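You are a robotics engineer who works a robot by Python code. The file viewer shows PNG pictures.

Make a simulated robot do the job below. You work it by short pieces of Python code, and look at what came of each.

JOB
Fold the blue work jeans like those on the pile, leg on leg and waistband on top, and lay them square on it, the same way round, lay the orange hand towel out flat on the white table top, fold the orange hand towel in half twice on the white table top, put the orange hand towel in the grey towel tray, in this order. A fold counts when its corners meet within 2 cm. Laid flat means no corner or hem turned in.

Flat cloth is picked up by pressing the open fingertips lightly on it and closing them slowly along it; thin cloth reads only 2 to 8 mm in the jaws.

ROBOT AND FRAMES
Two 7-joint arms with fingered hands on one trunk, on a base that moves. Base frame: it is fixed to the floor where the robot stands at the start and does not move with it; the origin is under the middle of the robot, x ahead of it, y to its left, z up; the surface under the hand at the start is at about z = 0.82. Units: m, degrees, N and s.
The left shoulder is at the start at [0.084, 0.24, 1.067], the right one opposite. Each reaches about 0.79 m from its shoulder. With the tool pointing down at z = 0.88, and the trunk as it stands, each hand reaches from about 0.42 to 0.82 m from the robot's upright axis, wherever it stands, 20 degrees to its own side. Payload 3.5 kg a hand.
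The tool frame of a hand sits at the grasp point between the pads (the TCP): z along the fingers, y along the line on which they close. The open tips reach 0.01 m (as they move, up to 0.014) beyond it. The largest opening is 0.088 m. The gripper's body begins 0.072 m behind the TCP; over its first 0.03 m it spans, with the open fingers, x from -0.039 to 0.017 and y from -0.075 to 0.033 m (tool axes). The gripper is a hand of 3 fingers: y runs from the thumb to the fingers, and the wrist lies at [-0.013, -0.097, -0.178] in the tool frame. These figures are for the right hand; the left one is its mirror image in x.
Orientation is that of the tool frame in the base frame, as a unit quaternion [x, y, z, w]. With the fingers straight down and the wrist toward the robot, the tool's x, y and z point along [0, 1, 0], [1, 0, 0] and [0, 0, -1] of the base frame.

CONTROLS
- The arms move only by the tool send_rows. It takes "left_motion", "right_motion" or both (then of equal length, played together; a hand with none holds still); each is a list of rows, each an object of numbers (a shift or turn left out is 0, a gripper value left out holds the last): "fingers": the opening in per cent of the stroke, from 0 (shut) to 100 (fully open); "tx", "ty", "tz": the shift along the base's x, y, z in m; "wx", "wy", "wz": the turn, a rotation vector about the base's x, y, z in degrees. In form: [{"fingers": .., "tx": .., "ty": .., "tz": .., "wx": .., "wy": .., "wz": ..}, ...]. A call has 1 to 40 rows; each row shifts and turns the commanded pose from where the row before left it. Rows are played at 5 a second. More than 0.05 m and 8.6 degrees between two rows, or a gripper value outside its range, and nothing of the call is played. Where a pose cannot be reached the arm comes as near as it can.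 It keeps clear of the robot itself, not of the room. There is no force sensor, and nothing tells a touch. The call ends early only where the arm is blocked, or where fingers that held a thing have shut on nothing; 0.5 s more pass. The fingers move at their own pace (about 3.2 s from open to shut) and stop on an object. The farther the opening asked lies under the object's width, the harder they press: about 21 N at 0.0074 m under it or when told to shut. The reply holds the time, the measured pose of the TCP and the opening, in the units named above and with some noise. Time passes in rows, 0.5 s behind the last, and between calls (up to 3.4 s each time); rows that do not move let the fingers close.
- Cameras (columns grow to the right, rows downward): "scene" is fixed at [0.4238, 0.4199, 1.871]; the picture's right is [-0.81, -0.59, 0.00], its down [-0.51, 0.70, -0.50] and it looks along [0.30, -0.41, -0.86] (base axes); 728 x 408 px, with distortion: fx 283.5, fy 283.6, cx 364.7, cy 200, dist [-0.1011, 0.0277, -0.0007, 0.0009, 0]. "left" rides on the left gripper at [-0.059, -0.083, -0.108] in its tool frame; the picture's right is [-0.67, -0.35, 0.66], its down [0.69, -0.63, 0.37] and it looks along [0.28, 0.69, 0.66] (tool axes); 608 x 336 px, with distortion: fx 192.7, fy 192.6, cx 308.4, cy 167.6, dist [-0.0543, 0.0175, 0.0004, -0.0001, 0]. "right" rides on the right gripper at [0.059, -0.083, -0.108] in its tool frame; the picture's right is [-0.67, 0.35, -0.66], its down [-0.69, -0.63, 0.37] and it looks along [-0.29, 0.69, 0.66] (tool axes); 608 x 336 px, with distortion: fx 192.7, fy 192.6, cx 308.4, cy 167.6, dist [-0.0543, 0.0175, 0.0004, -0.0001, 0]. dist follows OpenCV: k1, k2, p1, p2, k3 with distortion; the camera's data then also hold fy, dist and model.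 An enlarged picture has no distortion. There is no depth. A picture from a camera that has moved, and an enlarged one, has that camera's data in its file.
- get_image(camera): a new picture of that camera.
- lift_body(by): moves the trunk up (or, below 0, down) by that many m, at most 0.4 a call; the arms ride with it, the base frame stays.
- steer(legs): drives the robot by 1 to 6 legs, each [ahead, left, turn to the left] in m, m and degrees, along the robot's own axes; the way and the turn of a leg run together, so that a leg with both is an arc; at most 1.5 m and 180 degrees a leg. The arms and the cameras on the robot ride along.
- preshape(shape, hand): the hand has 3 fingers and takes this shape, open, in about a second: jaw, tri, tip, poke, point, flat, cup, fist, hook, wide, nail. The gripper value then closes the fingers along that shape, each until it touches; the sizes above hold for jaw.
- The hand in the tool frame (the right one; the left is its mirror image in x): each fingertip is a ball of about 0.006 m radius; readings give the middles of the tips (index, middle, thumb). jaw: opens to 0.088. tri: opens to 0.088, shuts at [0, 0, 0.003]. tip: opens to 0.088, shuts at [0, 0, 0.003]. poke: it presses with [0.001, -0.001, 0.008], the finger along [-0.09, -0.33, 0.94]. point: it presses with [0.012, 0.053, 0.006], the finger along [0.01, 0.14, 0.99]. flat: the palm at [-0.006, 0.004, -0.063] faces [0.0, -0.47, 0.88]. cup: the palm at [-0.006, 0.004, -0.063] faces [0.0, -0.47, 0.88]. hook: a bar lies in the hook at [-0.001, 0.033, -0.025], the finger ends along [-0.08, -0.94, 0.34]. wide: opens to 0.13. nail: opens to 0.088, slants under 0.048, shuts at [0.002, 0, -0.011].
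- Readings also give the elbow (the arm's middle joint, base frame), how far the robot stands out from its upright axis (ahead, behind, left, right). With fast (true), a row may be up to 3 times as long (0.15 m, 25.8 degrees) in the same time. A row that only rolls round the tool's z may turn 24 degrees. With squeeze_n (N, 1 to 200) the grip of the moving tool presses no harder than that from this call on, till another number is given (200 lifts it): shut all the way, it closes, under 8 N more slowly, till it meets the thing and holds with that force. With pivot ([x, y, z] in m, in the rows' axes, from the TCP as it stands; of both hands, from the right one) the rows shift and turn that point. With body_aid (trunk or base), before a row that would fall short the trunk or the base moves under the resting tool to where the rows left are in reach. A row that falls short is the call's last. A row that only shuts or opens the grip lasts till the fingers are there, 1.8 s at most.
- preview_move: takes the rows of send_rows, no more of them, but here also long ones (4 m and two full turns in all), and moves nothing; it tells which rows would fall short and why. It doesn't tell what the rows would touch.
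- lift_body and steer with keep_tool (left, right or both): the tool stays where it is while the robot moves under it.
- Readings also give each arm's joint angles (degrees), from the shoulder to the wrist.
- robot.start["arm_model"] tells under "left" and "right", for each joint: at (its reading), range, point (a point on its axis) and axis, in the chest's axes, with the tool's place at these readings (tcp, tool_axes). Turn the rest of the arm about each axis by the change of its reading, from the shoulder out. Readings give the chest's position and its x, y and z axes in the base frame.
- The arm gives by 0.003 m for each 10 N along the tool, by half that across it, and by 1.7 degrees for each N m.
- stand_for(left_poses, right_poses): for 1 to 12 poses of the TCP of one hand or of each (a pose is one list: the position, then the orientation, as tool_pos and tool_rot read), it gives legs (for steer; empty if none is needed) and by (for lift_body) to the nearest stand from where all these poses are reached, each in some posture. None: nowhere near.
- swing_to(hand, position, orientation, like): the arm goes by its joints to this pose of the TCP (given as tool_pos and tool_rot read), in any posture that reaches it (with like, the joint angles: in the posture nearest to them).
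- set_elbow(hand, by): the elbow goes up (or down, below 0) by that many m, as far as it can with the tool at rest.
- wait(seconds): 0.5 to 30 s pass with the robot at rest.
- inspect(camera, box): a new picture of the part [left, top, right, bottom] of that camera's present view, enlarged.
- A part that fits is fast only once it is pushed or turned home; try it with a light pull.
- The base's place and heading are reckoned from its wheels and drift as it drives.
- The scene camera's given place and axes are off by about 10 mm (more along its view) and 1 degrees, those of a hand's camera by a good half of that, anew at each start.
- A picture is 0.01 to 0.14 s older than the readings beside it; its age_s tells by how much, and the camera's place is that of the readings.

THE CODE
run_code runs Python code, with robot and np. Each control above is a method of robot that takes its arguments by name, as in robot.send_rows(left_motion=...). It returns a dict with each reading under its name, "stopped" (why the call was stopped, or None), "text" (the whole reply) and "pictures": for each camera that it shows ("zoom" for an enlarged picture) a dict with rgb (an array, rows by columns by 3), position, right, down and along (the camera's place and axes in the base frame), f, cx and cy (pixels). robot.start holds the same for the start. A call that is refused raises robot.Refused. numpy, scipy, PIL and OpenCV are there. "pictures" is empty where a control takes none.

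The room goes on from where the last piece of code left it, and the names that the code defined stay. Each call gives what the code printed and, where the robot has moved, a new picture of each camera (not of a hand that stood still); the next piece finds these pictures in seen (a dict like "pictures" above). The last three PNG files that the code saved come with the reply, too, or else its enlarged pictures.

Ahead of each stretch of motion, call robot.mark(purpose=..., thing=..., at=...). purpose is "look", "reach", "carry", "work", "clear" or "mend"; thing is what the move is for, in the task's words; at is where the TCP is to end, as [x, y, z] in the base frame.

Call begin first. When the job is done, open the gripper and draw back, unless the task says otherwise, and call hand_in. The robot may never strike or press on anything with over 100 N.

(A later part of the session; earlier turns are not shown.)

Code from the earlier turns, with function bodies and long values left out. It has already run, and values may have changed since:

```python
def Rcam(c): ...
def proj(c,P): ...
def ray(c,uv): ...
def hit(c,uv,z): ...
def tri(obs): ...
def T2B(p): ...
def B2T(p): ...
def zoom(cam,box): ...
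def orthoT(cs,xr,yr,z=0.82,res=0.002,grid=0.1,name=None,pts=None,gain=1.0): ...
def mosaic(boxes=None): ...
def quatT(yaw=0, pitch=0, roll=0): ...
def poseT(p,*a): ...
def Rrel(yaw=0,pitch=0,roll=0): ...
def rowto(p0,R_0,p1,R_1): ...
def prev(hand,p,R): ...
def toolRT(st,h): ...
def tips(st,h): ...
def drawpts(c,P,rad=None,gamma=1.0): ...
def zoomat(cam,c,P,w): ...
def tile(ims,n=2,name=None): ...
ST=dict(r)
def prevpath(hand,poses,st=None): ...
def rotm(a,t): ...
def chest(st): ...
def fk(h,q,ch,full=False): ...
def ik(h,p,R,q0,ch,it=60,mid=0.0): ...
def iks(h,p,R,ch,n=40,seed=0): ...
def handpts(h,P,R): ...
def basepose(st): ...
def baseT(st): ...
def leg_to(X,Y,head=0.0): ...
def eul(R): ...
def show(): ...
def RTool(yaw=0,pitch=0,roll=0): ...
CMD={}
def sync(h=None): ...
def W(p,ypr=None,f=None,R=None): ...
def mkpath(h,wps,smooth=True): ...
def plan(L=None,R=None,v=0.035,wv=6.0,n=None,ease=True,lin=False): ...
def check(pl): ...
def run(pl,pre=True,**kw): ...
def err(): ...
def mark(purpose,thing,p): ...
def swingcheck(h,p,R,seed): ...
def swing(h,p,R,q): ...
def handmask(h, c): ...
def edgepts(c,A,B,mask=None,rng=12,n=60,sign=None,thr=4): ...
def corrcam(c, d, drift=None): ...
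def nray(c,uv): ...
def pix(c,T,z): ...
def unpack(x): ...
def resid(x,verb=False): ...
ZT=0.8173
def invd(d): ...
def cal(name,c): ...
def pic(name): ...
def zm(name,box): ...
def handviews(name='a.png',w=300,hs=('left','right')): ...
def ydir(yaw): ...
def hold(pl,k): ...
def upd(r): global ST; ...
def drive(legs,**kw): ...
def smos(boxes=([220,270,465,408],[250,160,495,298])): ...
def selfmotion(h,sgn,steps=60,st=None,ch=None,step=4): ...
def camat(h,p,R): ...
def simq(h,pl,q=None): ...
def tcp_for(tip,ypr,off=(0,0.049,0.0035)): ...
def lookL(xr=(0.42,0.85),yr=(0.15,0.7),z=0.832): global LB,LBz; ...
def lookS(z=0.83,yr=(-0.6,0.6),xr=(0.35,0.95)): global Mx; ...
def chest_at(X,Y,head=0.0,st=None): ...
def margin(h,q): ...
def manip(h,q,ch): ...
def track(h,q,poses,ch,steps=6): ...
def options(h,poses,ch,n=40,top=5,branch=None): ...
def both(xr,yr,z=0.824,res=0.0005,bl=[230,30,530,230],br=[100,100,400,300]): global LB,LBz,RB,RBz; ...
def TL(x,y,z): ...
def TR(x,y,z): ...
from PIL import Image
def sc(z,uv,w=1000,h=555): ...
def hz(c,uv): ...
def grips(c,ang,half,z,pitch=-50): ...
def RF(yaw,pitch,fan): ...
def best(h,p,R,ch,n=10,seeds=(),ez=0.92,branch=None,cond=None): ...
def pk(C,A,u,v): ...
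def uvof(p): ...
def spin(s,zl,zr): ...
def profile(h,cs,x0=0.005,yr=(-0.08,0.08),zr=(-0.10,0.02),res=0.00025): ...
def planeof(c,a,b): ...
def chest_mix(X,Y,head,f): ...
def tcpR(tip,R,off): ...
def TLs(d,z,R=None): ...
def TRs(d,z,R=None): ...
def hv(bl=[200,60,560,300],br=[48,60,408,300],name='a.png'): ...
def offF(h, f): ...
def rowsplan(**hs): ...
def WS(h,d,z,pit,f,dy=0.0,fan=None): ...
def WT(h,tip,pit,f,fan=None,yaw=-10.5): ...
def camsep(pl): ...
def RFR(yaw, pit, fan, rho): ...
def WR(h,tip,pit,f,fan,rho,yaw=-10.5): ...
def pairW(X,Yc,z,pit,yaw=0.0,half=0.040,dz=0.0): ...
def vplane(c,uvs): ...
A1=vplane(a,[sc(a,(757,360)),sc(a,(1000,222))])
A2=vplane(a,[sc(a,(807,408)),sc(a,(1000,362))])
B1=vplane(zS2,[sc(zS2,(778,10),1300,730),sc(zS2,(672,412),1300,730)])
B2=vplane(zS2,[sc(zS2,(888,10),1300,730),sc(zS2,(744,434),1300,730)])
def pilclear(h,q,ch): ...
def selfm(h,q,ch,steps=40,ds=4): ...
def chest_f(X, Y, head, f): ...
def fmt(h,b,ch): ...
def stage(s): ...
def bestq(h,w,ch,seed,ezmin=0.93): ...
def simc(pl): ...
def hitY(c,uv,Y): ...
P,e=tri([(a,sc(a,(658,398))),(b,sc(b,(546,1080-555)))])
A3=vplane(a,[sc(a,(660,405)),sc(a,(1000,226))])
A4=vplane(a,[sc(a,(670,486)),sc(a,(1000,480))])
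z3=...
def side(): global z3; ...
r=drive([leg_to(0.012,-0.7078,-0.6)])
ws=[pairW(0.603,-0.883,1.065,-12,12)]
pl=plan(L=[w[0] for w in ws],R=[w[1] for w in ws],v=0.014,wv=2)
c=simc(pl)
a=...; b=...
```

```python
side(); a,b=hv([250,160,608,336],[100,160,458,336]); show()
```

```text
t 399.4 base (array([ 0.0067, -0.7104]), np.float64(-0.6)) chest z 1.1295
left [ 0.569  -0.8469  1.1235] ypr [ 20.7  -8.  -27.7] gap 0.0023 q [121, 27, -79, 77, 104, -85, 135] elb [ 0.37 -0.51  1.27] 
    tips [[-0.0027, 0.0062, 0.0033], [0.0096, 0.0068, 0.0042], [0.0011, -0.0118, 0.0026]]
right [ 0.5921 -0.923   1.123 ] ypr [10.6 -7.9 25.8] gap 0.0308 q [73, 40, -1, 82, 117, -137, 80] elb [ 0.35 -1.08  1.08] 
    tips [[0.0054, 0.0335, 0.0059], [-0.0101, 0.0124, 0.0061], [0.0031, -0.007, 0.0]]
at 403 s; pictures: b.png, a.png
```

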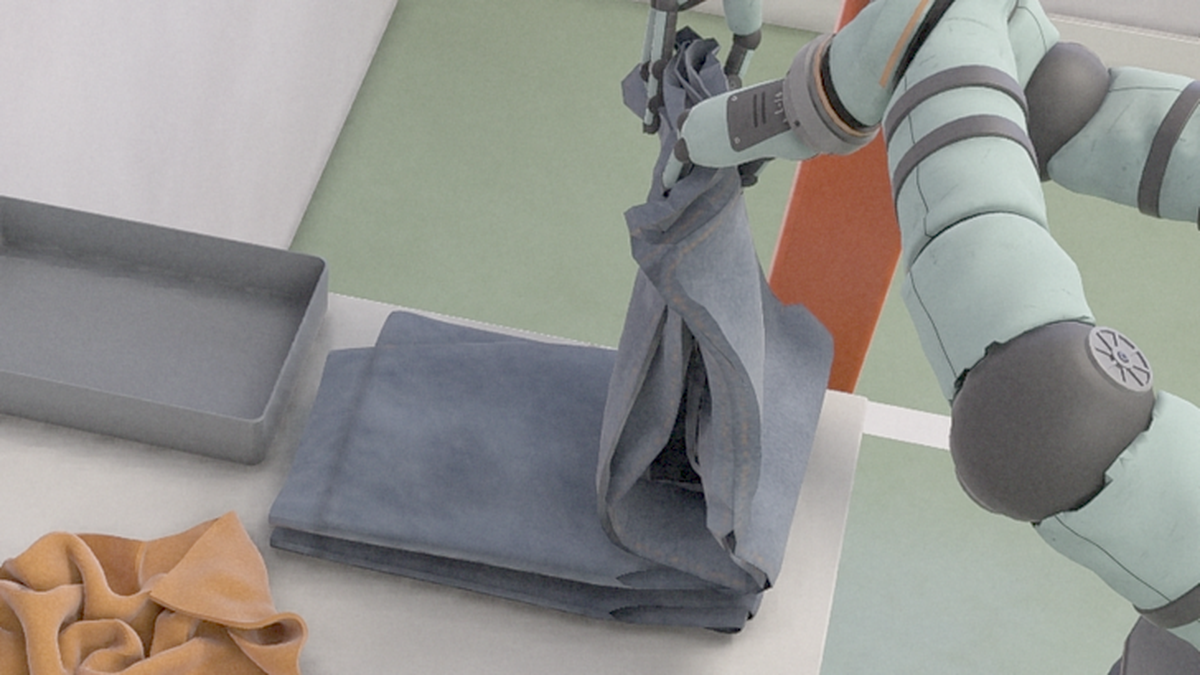

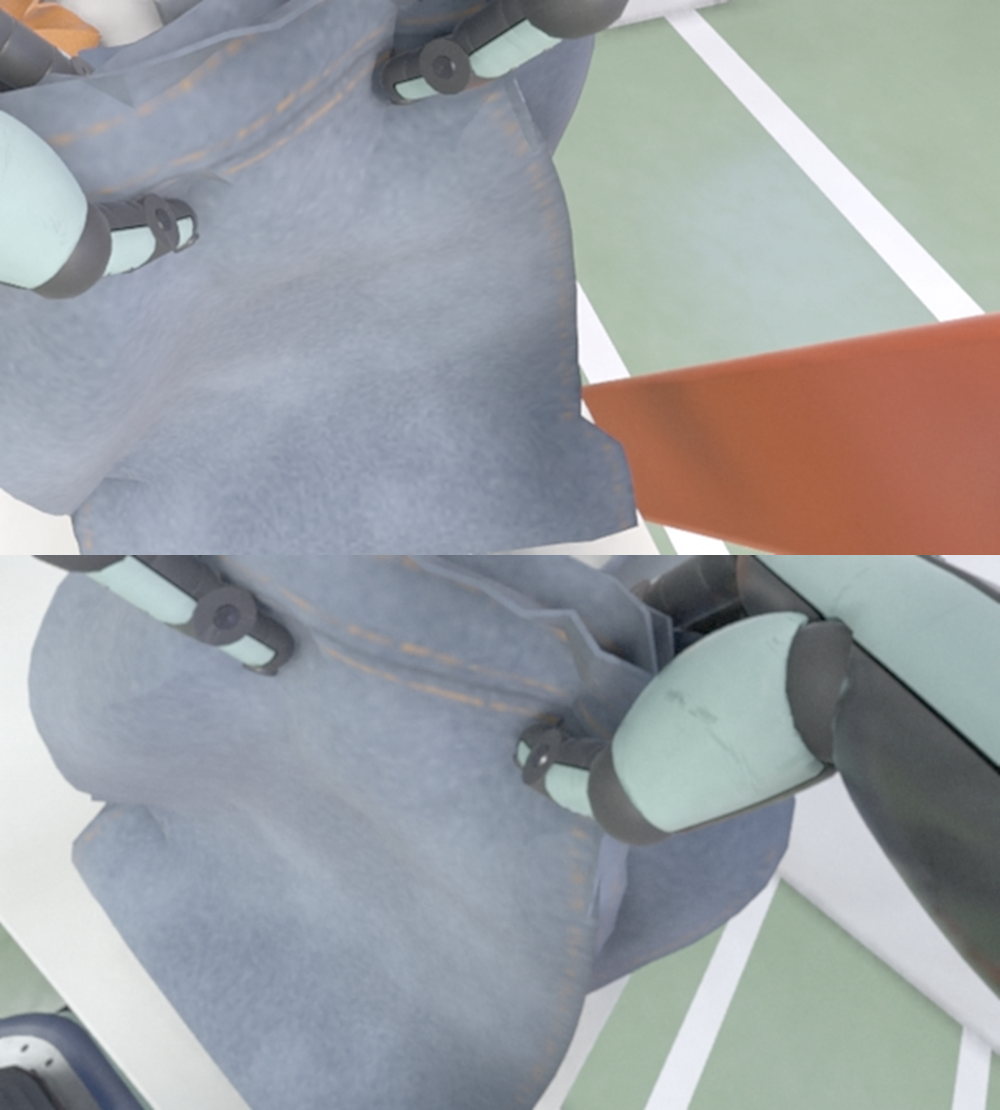

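```python
for z in (0.875,0.89): print(z,'hipL',B2T(hit(b,sc(b,(74,300)),z)).round(3),B2T(hit(b,sc(b,(247,553)),z)).round(3),'hipR',B2T(hit(a,sc(a,(637,523)),z)).round(3),B2T(hit(a,sc(a,(490,552)),z)).round(3))
ws=[pairW(0.618,-0.881,1.07,-13,11)]
pl=plan(L=[w[0] for w in ws],R=[w[1] for w in ws],v=0.014,wv=2); c=simc(pl); print(c[0],c[-1],check(pl))
run(pl,pre=False); print(pilclear('right',np.array(ST['right_joint angles']),chest(ST)))
q=np.array(ST['right_joint angles']); p,h=basepose(ST)
for dx in (0.03,0.06): print(dx,pilclear('right',q,chest_at(0.007+dx,-0.705,-0.6)))
show(); side(); a,b=hv([250,160,608,336],[100,160,458,336])
```

```text
0.875 hipL [ 0.455 -0.734  0.875] [ 0.445 -0.903  0.875] hipR [ 0.454 -1.021  0.875] [ 0.449 -0.949  0.875]
0.89 hipL [ 0.458 -0.742  0.89 ] [ 0.448 -0.904  0.89 ] hipR [ 0.456 -1.015  0.89 ] [ 0.451 -0.946  0.89 ]
(np.float64(0.09), 27, np.float64(0.0)) (np.float64(0.11), 30, np.float64(0.0001)) ['every row is in reach']
0.1080104487979563
0.03 0.11237928030274205
0.06 0.11194605768135912
t 405.1 base (array([ 0.0064, -0.7104]), np.float64(-0.6)) chest z 1.1294
left [ 0.6098 -0.8414  1.0697] ypr [ 17.7 -14.7 -27.2] gap 0.0023 q [112, 24, -76, 65, 104, -78, 115] elb [ 0.39 -0.51  1.22] 
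    tips [[-0.0027, 0.0062, 0.0033], [0.0096, 0.0068, 0.0042], [0.0011, -0.0118, 0.0026]]
right [ 0.6245 -0.92    1.07  ] ypr [  1.9 -13.9  25.2] gap 0.0308 q [72, 34, -1, 74, 105, -134, 76] elb [ 0.36 -1.05  1.06] 
    tips [[0.0054, 0.0335, 0.0059], [-0.0101, 0.0124, 0.0061], [0.0029, -0.0078, -0.0003]]
at 405 s; pictures: scene, right, left, b.png, a.png
```

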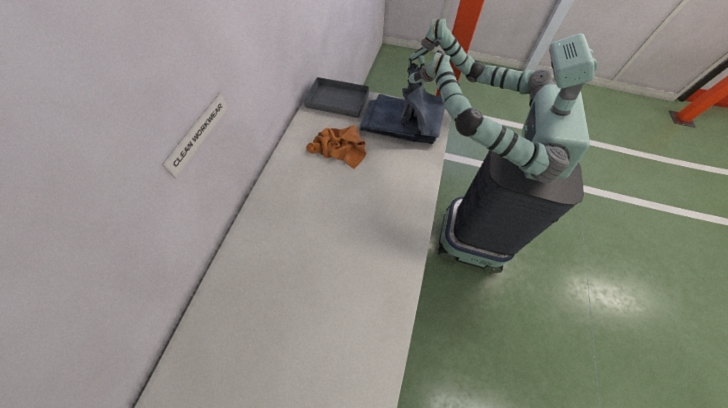

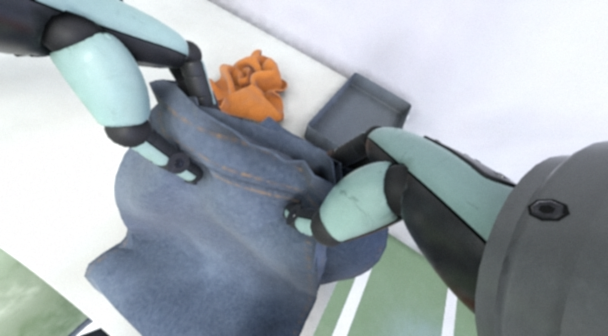

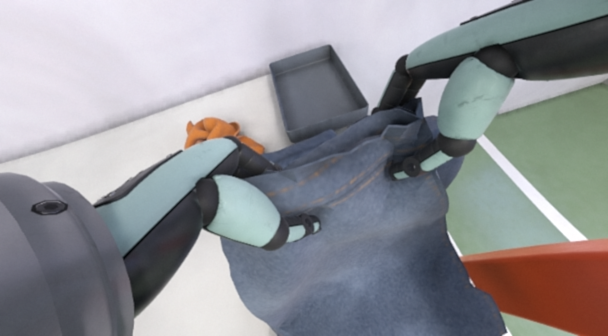

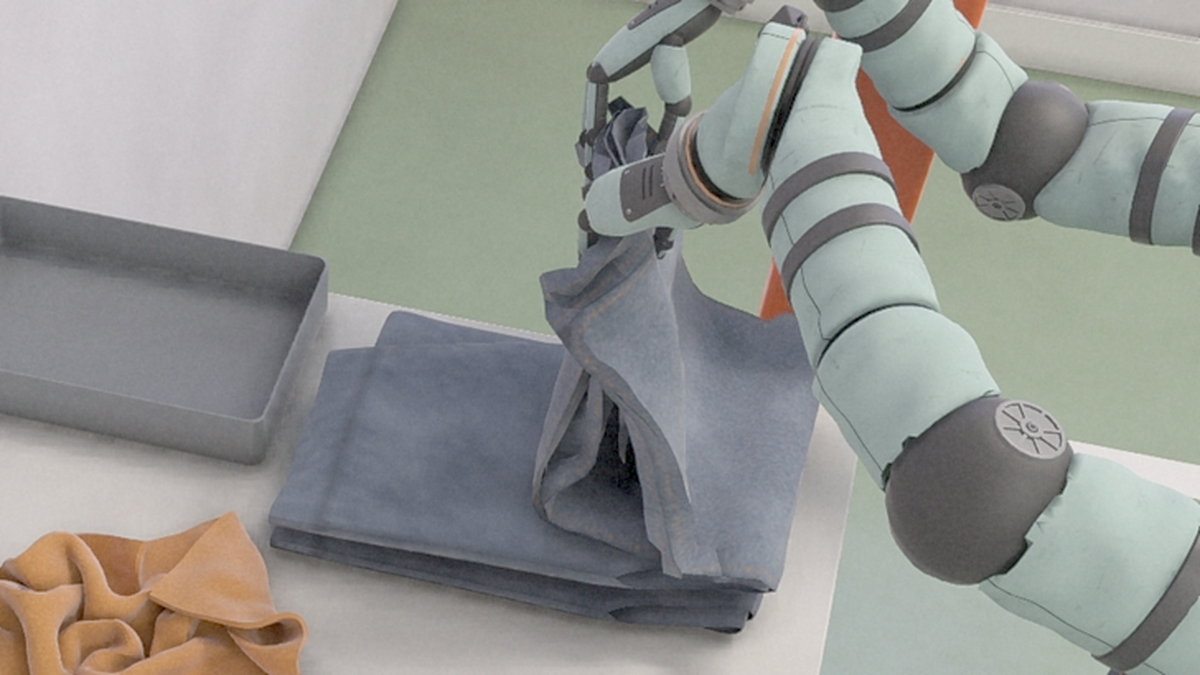

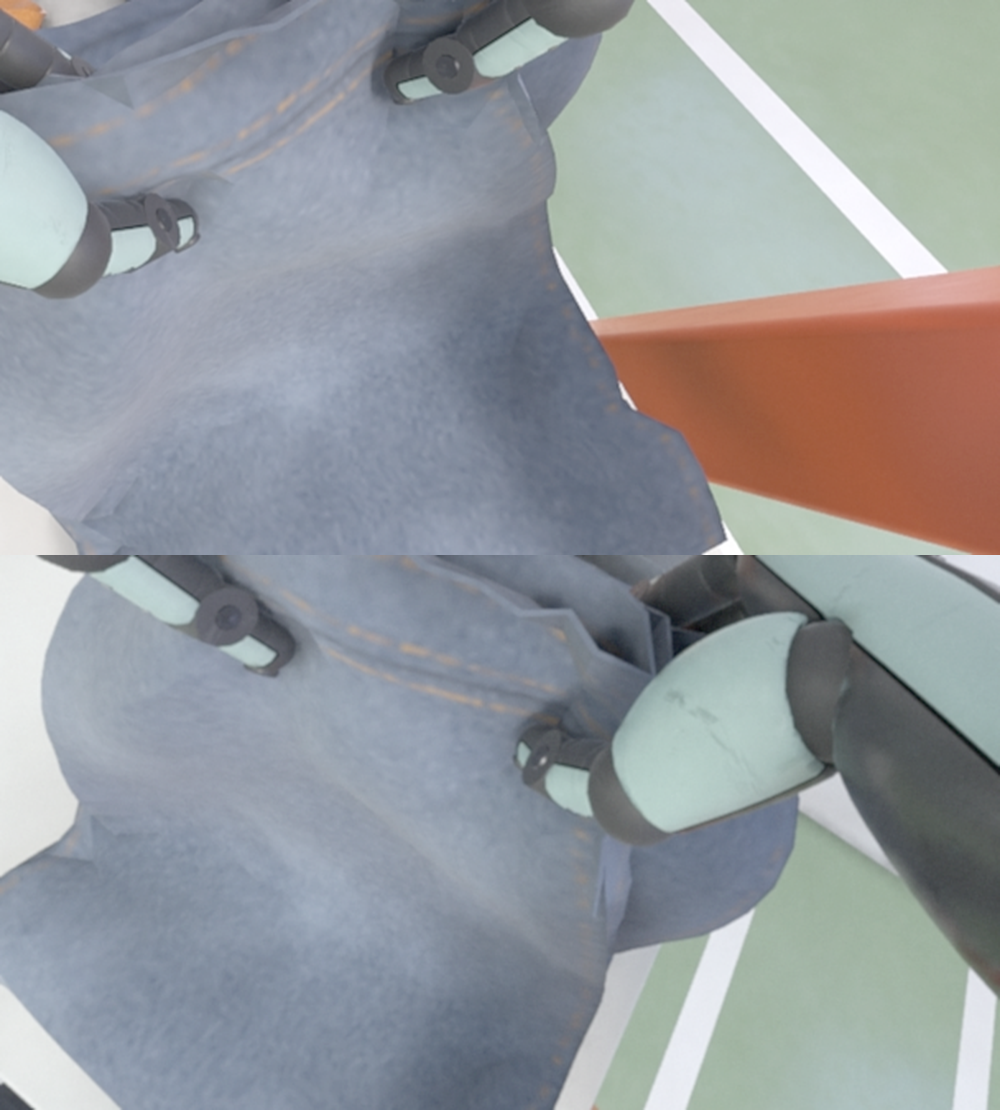

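```python
mark('carry','blue work jeans',(0.682,-0.879,0.985))
r=drive([leg_to(0.081,-0.708,-0.6)]); print(r['stopped']); sync(); print(B2T(CMD['left'][0]),B2T(CMD['right'][0]))
ws=[pairW(0.686,-0.878,0.985,-22,7)]
pl=plan(L=[w[0] for w in ws],R=[w[1] for w in ws],v=0.014,wv=2); c=simc(pl); print(c[0],c[-1],check(pl))
q=simq('right',pl)[-1]; print(q)
for dx in (0.03,0.06,0.09): print(dx,pilclear('right',q[0],chest_at(0.081+dx,-0.708,-0.6)))
if min(x[0] for x in c)>0.09:
    run(pl,pre=False); print(pilclear('right',np.array(ST['right_joint angles']),chest(ST)))
show(); side(); a,b=hv([250,60,608,336],[100,100,458,336])
```

```text
None
[ 0.68596205 -0.83907013  1.0698    ] [ 0.70098477 -0.91726711  1.0702    ]
(np.float64(0.11), 31, np.float64(0.0001)) (np.float64(0.114), 32, np.float64(0.0)) ['every row is in reach']
(array([  65.,   31.,   -3.,   72.,  101., -132.,   78.]), array([ 0.42, -1.05,  1.02]), np.float64(0.198), np.float64(0.0))
0.03 0.11106590374993863
0.06 0.11106590374993863
0.09 0.11106590374993863
0.10995045288546534
t 409.6 base (array([ 0.082 , -0.7042]), np.float64(-0.7)) chest z 1.1294
left [ 0.6809 -0.8377  0.9843] ypr [ 18.4 -24.6 -25.9] gap 0.0023 q [102, 20, -74, 60, 105, -74, 106] elb [ 0.47 -0.51  1.16] 
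    tips [[-0.0027, 0.0062, 0.0033], [0.0096, 0.0068, 0.0042], [0.0017, -0.0133, 0.0033]]
right [ 0.6903 -0.9175  0.9855] ypr [ -6.1 -24.   23.8] gap 0.031 q [65, 32, -3, 73, 101, -132, 79] elb [ 0.42 -1.05  1.02] 
    tips [[0.0054, 0.0335, 0.0059], [-0.0099, 0.0117, 0.005], [0.0029, -0.0078, -0.0003]]
at 410 s; pictures: scene, right, left, b.png, a.png
```

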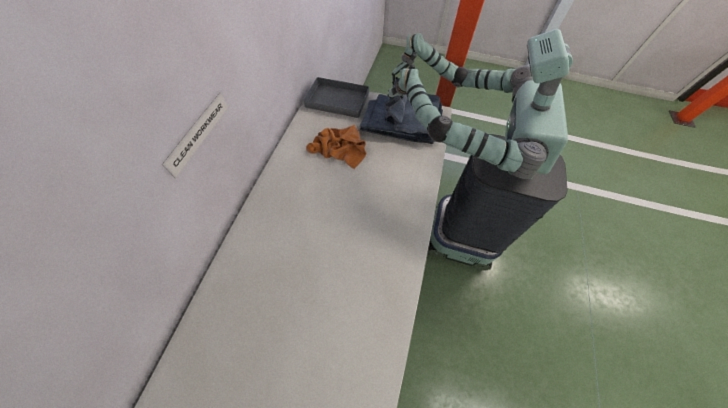

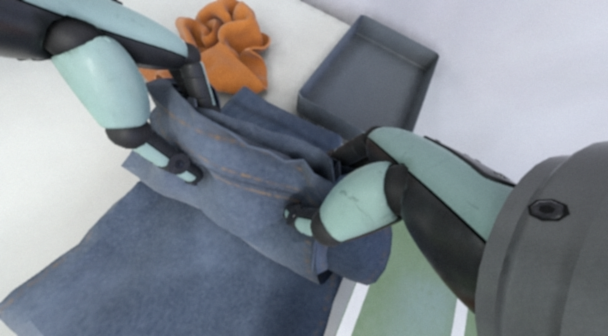

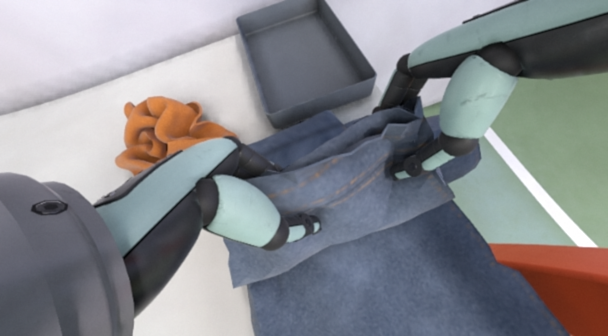

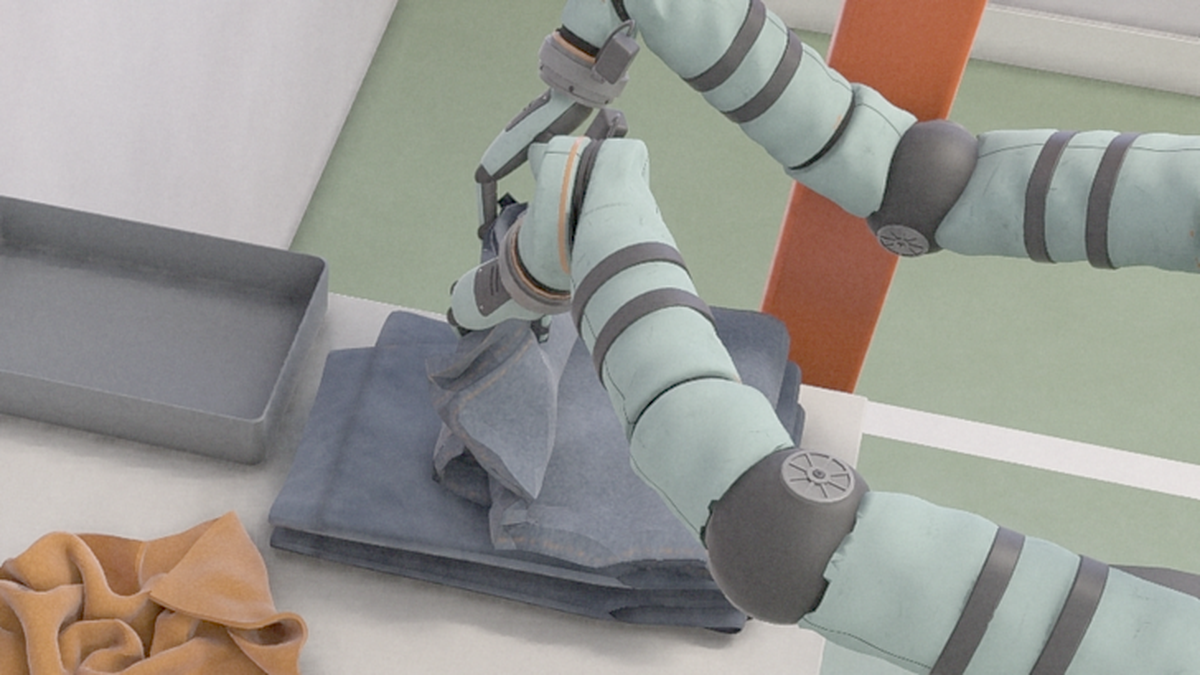

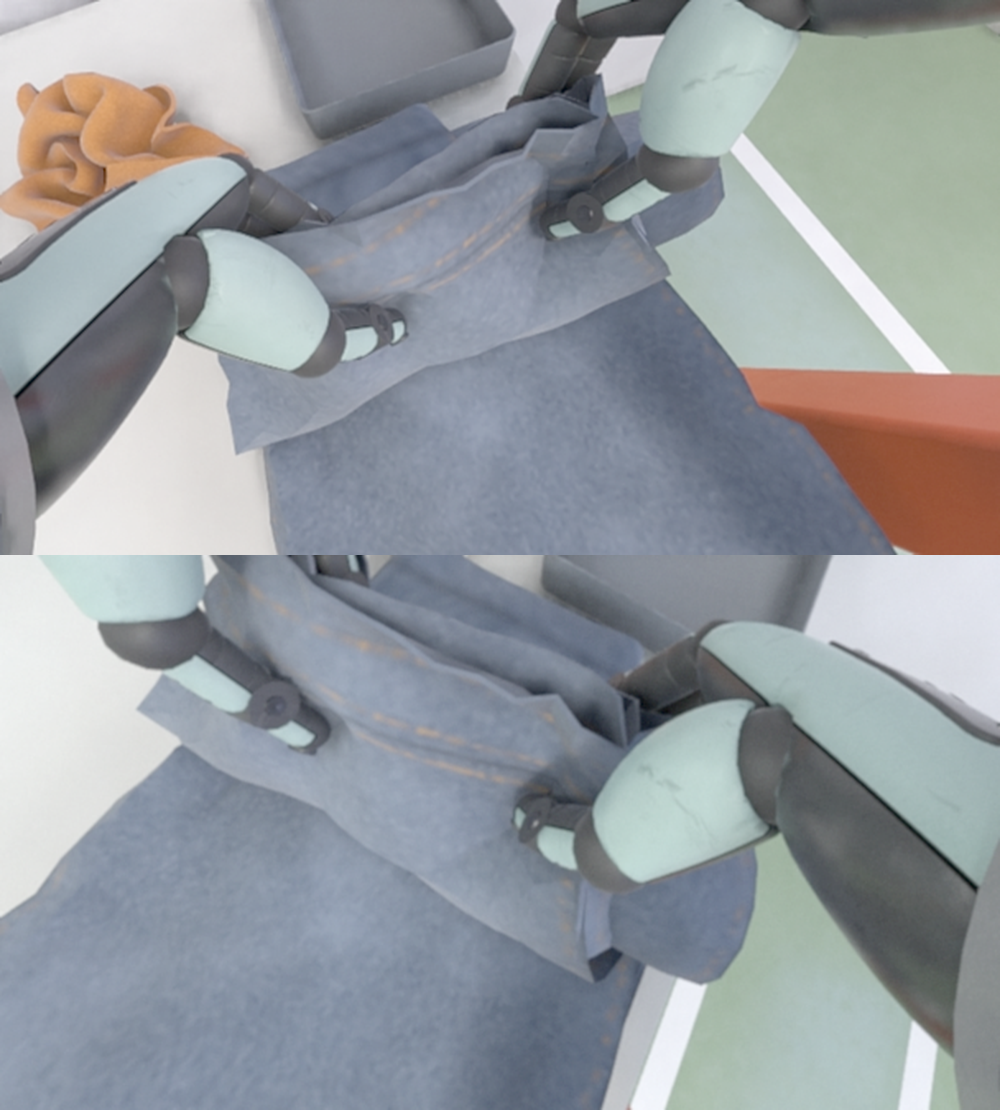

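```python
mark('carry','blue work jeans',(0.778,-0.878,0.985))
r=drive([leg_to(0.172,-0.7042,-0.7)]); print(r['stopped']); sync(); show(); err()
z3=zm('scene',[350,70,470,150]); drawpts(z3,[],gamma=0.55).resize((1200,675),Image.LANCZOS).save('b.png')
LB=pic('left');RB=pic('right')
pile=[(0.467,-0.778),(0.472,-0.762),(0.473,-1.011),(0.840,-0.735),(0.844,-0.928),(0.807,-0.983)]
tile([orthoT([c],(0.40,0.95),(-1.1,-0.62),z=0.875,res=0.0008,grid=0.05,gain=1.3,pts=pile) for c in (LB,RB)],2,'c.png')
```

```text
None
t 411.7 base (array([ 0.1719, -0.7052]), np.float64(-0.8)) chest z 1.1293
left [ 0.7714 -0.8374  0.9847] ypr [ 18.3 -24.5 -25.8] gap 0.0023 q [102, 20, -75, 60, 105, -74, 106] elb [ 0.56 -0.51  1.16] 
    tips [[-0.0027, 0.0062, 0.0033], [0.0096, 0.0068, 0.0042], [0.0017, -0.0133, 0.0033]]
right [ 0.7807 -0.9167  0.9855] ypr [ -6.2 -24.1  24. ] gap 0.031 q [65, 32, -3, 74, 102, -132, 79] elb [ 0.51 -1.05  1.02] 
    tips [[0.0054, 0.0335, 0.0059], [-0.0099, 0.0117, 0.005], [0.0029, -0.0078, -0.0003]]
left meas-cmd mm [0. 0. 0.]
right meas-cmd mm [0. 0. 0.]
at 412 s; pictures: scene, right, left, b.png, c.png
```

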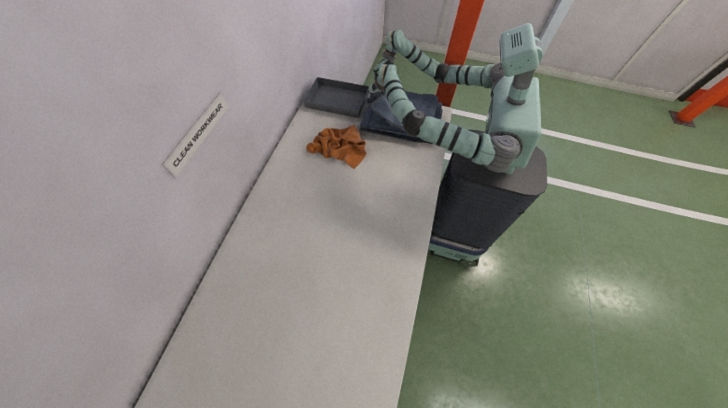

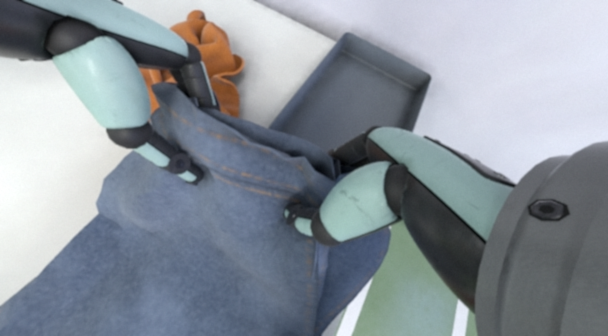

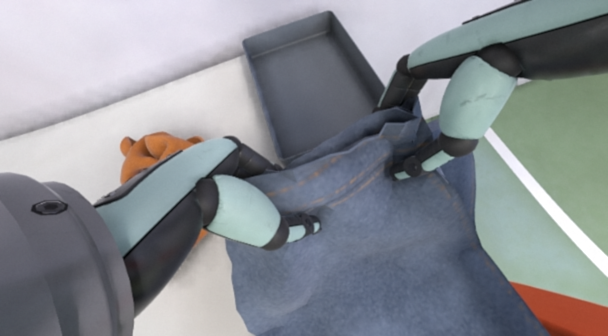

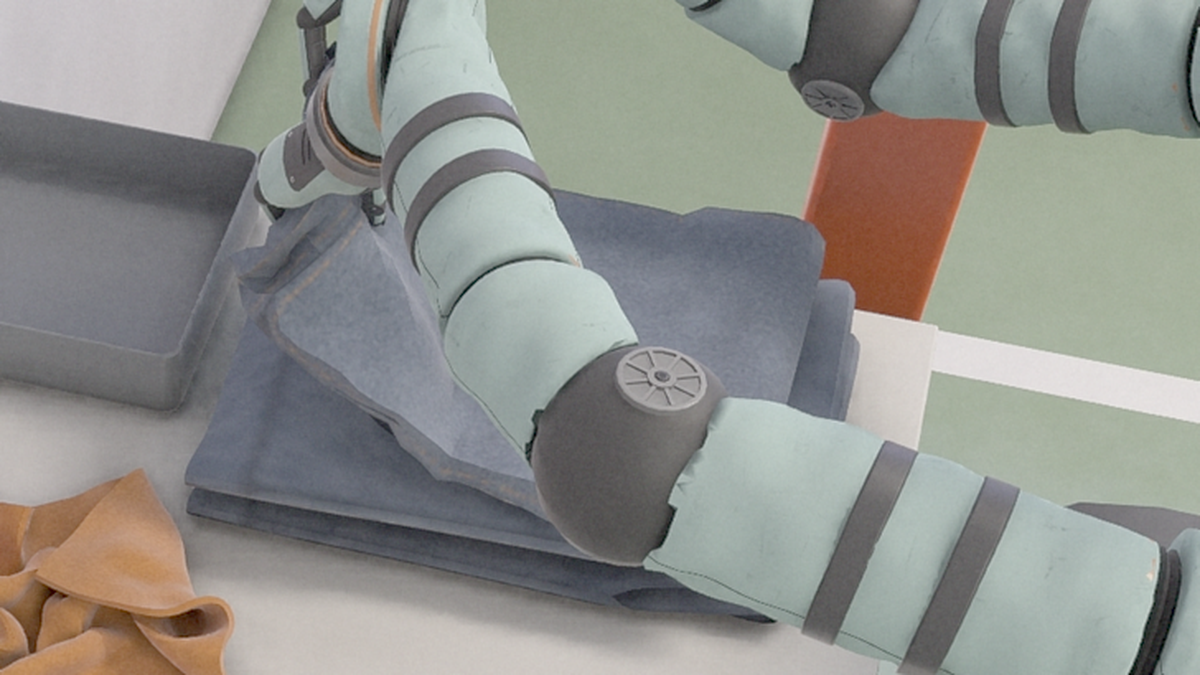

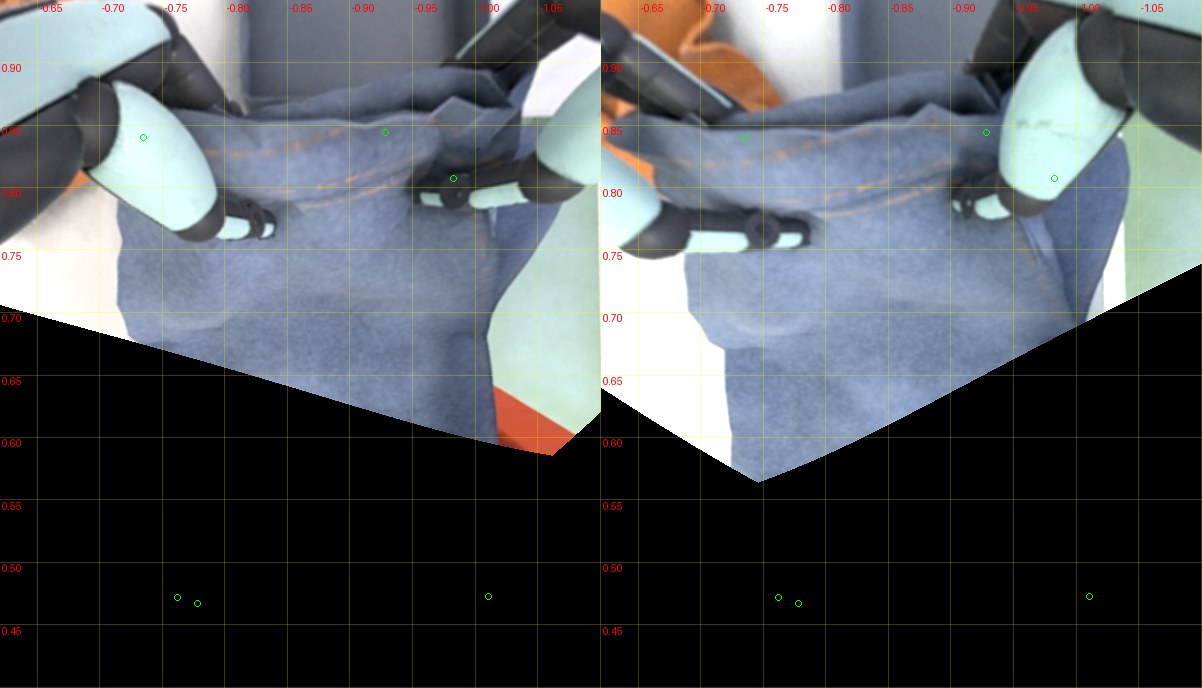

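```python
for z in (0.885,0.90,0.915): print(z,[B2T(hit(z3,sc(z3,u,1200,675),z)).round(3).tolist() for u in [(822,238),(790,400),(700,210)]])
print('pile',[B2T(hit(z3,sc(z3,u,1200,675),0.865)).round(3).tolist() for u in [(853,290),(832,410),(186,483)]])
print('left edge',[[hitY(z3,sc(z3,u,1200,675),Y).round(3).tolist() for u in [(440,475),(385,425),(280,335),(235,262)]] for Y in (-0.745,)])
a,b=hv([200,60,560,300],[100,40,458,300])
for nm,u in [('tray near-left top',(283,160)),('tray near-right',(385,95))]: print(nm,[B2T(hit(LB,u,z)).round(3).tolist() for z in (0.82,0.88)])
```

```text
0.885 [[0.481, -1.016, 0.885], [0.481, -0.865, 0.885], [0.561, -1.022, 0.885]]
0.9 [[0.482, -0.997, 0.9], [0.482, -0.848, 0.9], [0.561, -1.002, 0.9]]
0.915 [[0.483, -0.978, 0.915], [0.483, -0.832, 0.915], [0.561, -0.983, 0.915]]
pile [[0.454, -0.998, 0.865], [0.453, -0.886, 0.865], [0.823, -0.72, 0.865]]
left edge [[[0.673, -0.745, 0.887], [0.709, -0.745, 0.918], [0.774, -0.745, 0.969], [0.801, -0.745, 1.014]]]
tray near-left top [[0.898, -0.813, 0.82], [0.868, -0.82, 0.88]]
tray near-right [[0.957, -1.039, 0.82], [0.916, -1.002, 0.88]]
at 412 s; pictures: a.png
```

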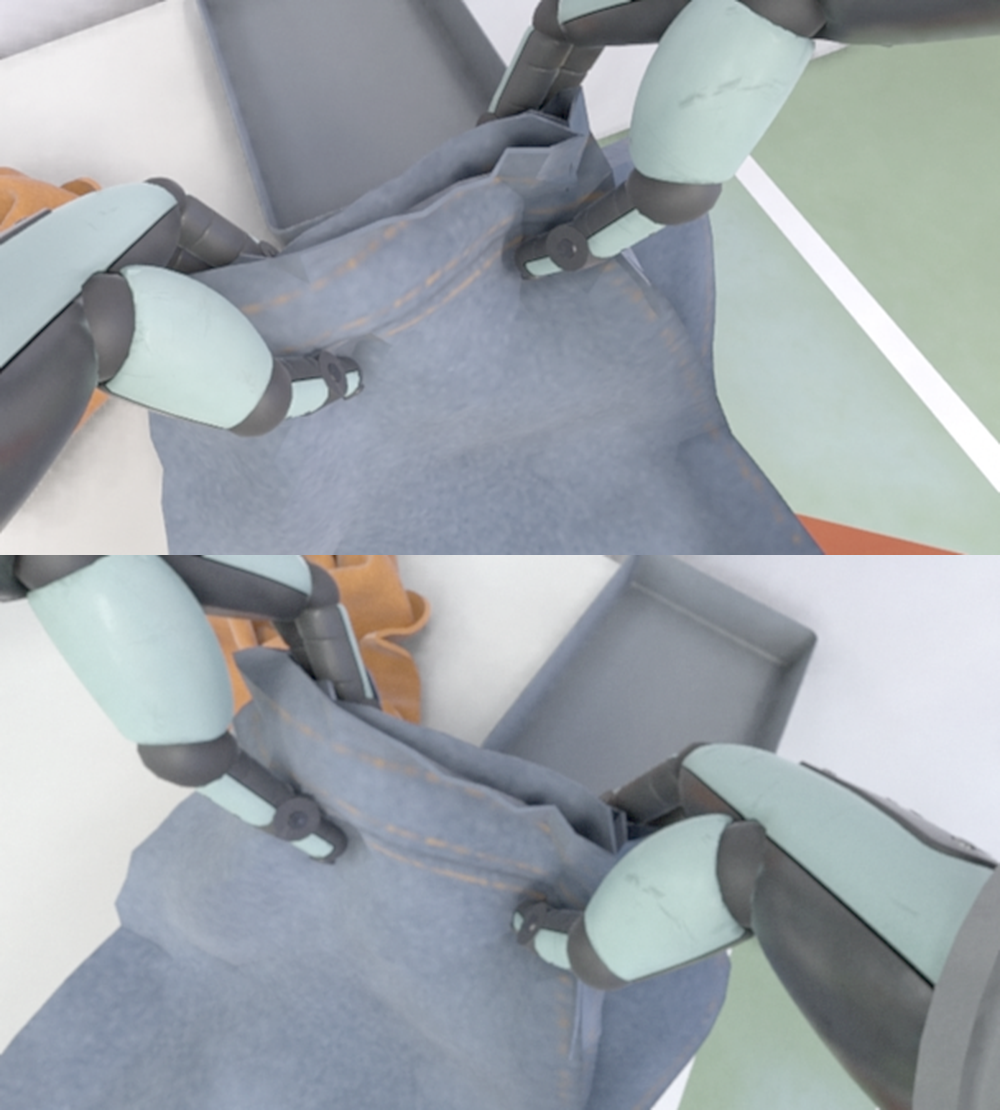

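```python
for pit in (-36,-32,-28):
    ws=[pairW(0.786,-0.875,0.94,(pit-22)/2,6),pairW(0.789,-0.872,0.902,pit,5)]
    pl=plan(L=[w[0] for w in ws],R=[w[1] for w in ws],v=0.012,wv=2); c=simc(pl); print(pit,c[-1],check(pl),simq('left',pl)[-1],simq('right',pl)[-1])
```

```text
-36 (np.float64(0.146), 38, np.float64(0.0001)) ['every row is in reach'] (array([ 98.,  -1., -66.,  11., 120., -81.,  73.]), array([ 0.53, -0.61,  1.11]), np.float64(0.213), np.float64(0.0004)) (array([  69.,   26.,   -5.,   48.,   93., -126.,   69.]), array([ 0.53, -1.01,  1.02]), np.float64(0.207), np.float64(0.0001))
-32 (np.float64(0.141), 40, np.float64(0.0001)) ['every row is in reach'] (array([ 95.,   8., -70.,  33., 113., -76.,  84.]), array([ 0.55, -0.56,  1.11]), np.float64(0.214), np.float64(0.0002)) (array([  66.,   26.,   -5.,   55.,   91., -124.,   68.]), array([ 0.52, -1.02,  1.01]), np.float64(0.192), np.float64(0.0001))
-28 (np.float64(0.136), 42, np.float64(0.0)) ['every row is in reach'] (array([ 94.,  12., -72.,  42., 108., -71.,  88.]), array([ 0.55, -0.54,  1.11]), np.float64(0.214), np.float64(0.0001)) (array([  63.,   26.,   -4.,   61.,   89., -122.,   68.]), array([ 0.51, -1.03,  1.  ]), np.float64(0.178), np.float64(0.0))
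at 412 s; pictures: scene
```

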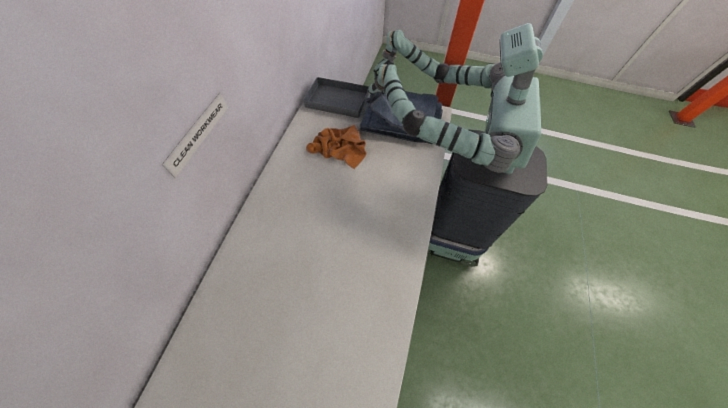

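```python
ws=[pairW(0.790,-0.875,0.94,-25,6),pairW(0.796,-0.872,0.903,-28,5)]
pl=plan(L=[w[0] for w in ws],R=[w[1] for w in ws],v=0.012,wv=2); print(check(pl),simq('left',pl)[-1])
mark('carry','blue work jeans',(0.796,-0.872,0.903))
run(pl); show(); err()
z3=zm('scene',[350,70,470,150]); drawpts(z3,[],gamma=0.55).resize((1200,675),Image.LANCZOS).save('b.png')
a,b=hv([200,60,560,300],[100,40,458,300])
```

```text
['every row is in reach'] (array([ 95.,  10., -71.,  37., 109., -72.,  85.]), array([ 0.55, -0.55,  1.11]), np.float64(0.215), np.float64(0.0001))
t 414.7 base (array([ 0.1716, -0.7052]), np.float64(-0.8)) chest z 1.1296
left [ 0.7937 -0.8311  0.9065] ypr [ 19.2 -30.9 -24.7] gap 0.0027 q [95, 10, -70, 38, 108, -72, 86] elb [ 0.55 -0.55  1.11] 
    tips [[-0.0029, 0.005, 0.0034], [0.0085, 0.0047, 0.003], [-0.0001, -0.0137, 0.0028]]
right [ 0.8001 -0.9111  0.9044] ypr [-10.6 -30.6  22.7] gap 0.0314 q [65, 27, -4, 58, 89, -120, 66] elb [ 0.51 -1.02  1.01] 
    tips [[0.0054, 0.0335, 0.0059], [-0.0099, 0.0117, 0.005], [0.0027, -0.0072, -0.0001]]
left meas-cmd mm [1.1 1.1 3.5]
right meas-cmd mm [0.6 0.7 1.4]
at 415 s; pictures: scene, right, left, b.png, a.png
```

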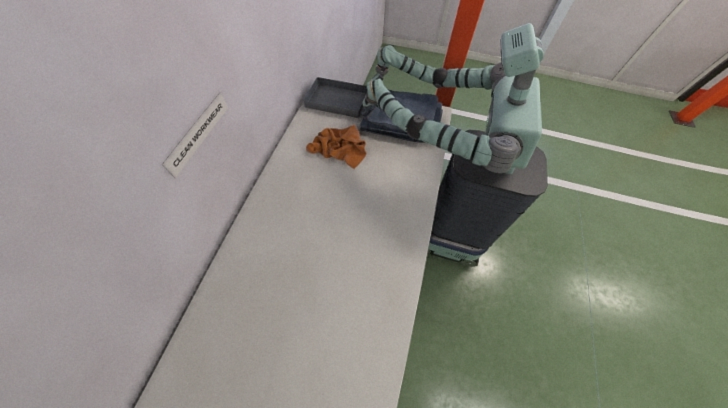

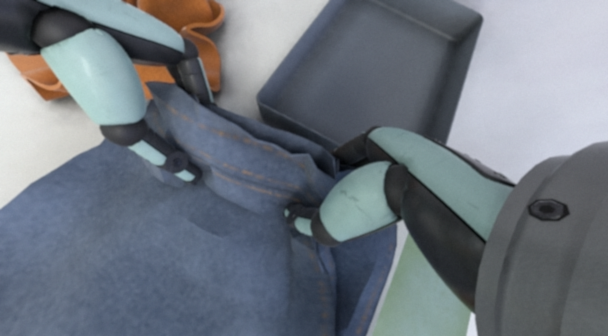

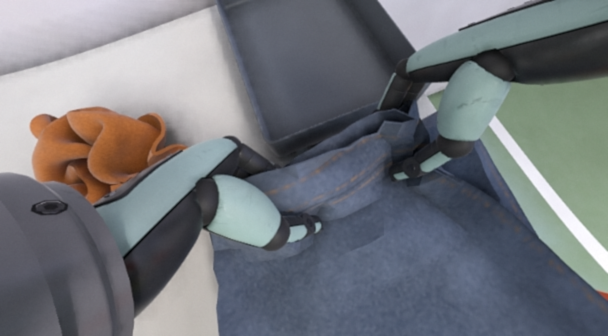

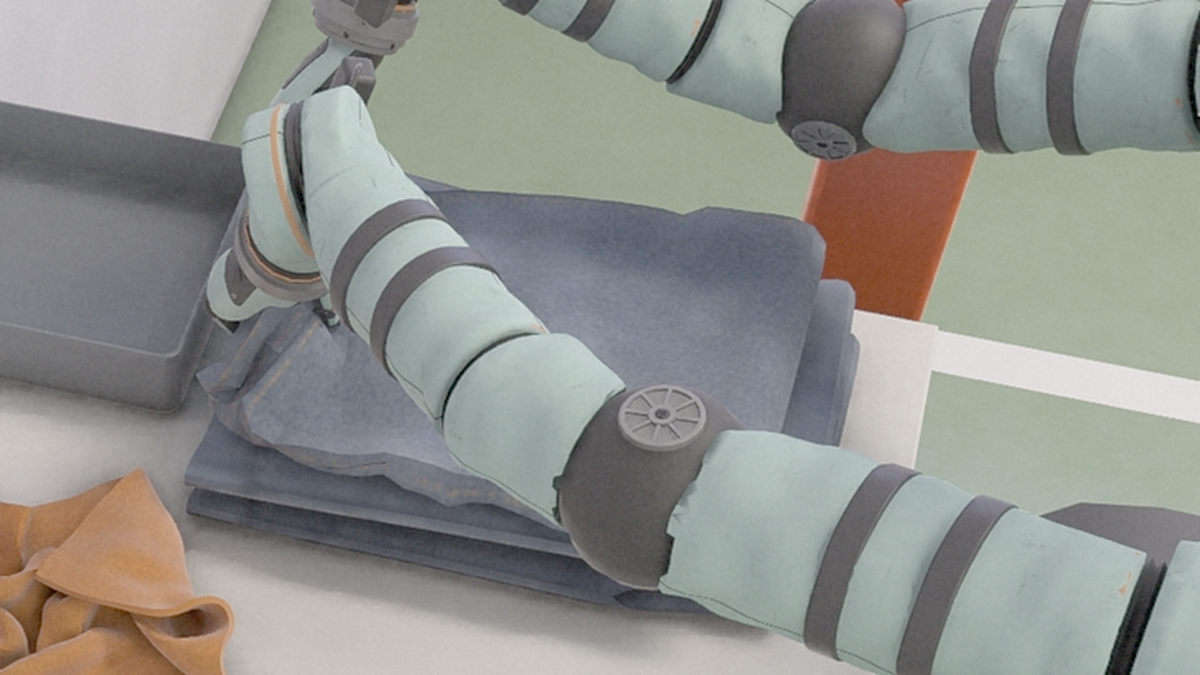

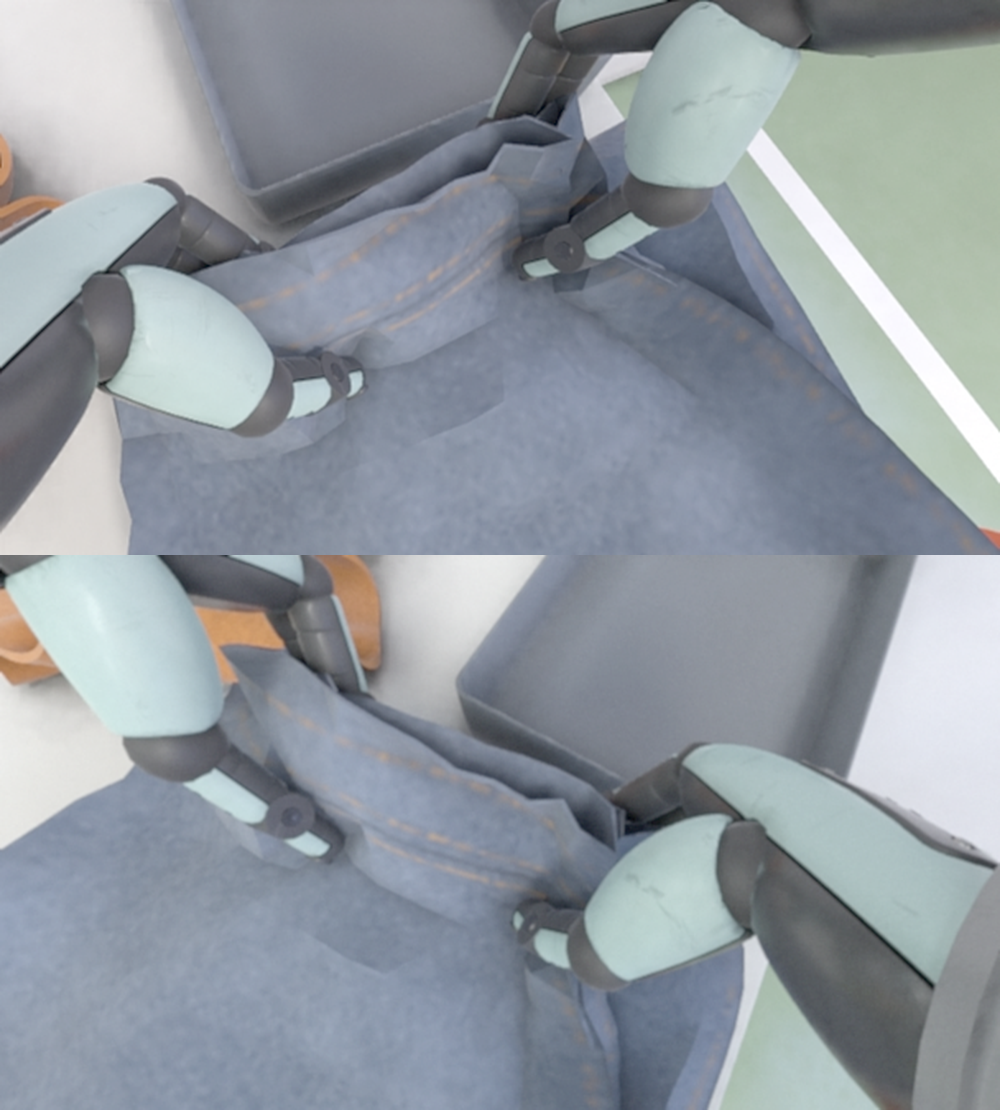

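```python
ws=[pairW(0.806,-0.871,0.913,-26,5),pairW(0.818,-0.869,0.911,-22,4)]
pl=plan(L=[w[0] for w in ws],R=[w[1] for w in ws],v=0.008,wv=2); print(check(pl),simq('left',pl)[-1])
run(pl); err()
z3=zm('scene',[350,70,470,150]); drawpts(z3,[],gamma=0.55).resize((1200,675),Image.LANCZOS).save('b.png')
a,b=hv([200,60,560,300],[100,40,458,300])
P,e=tri([(a,sc(a,(250,190))),(b,sc(b,(458,685-555)))]);print('tray corner',B2T(P).round(4),e)
```

```text
['every row is in reach'] (array([ 96.,   8., -70.,  31., 105., -68.,  79.]), array([ 0.55, -0.56,  1.11]), np.float64(0.222), np.float64(0.0))
left meas-cmd mm [ 0.1 -0.5  0.3]
right meas-cmd mm [-0.6 -0.3  0.4]
tray corner [ 0.8965 -0.8187  0.8926] [0.001531072945756536, 0.0015310729457563203]
at 416 s; pictures: scene, right, left, b.png, a.png
```

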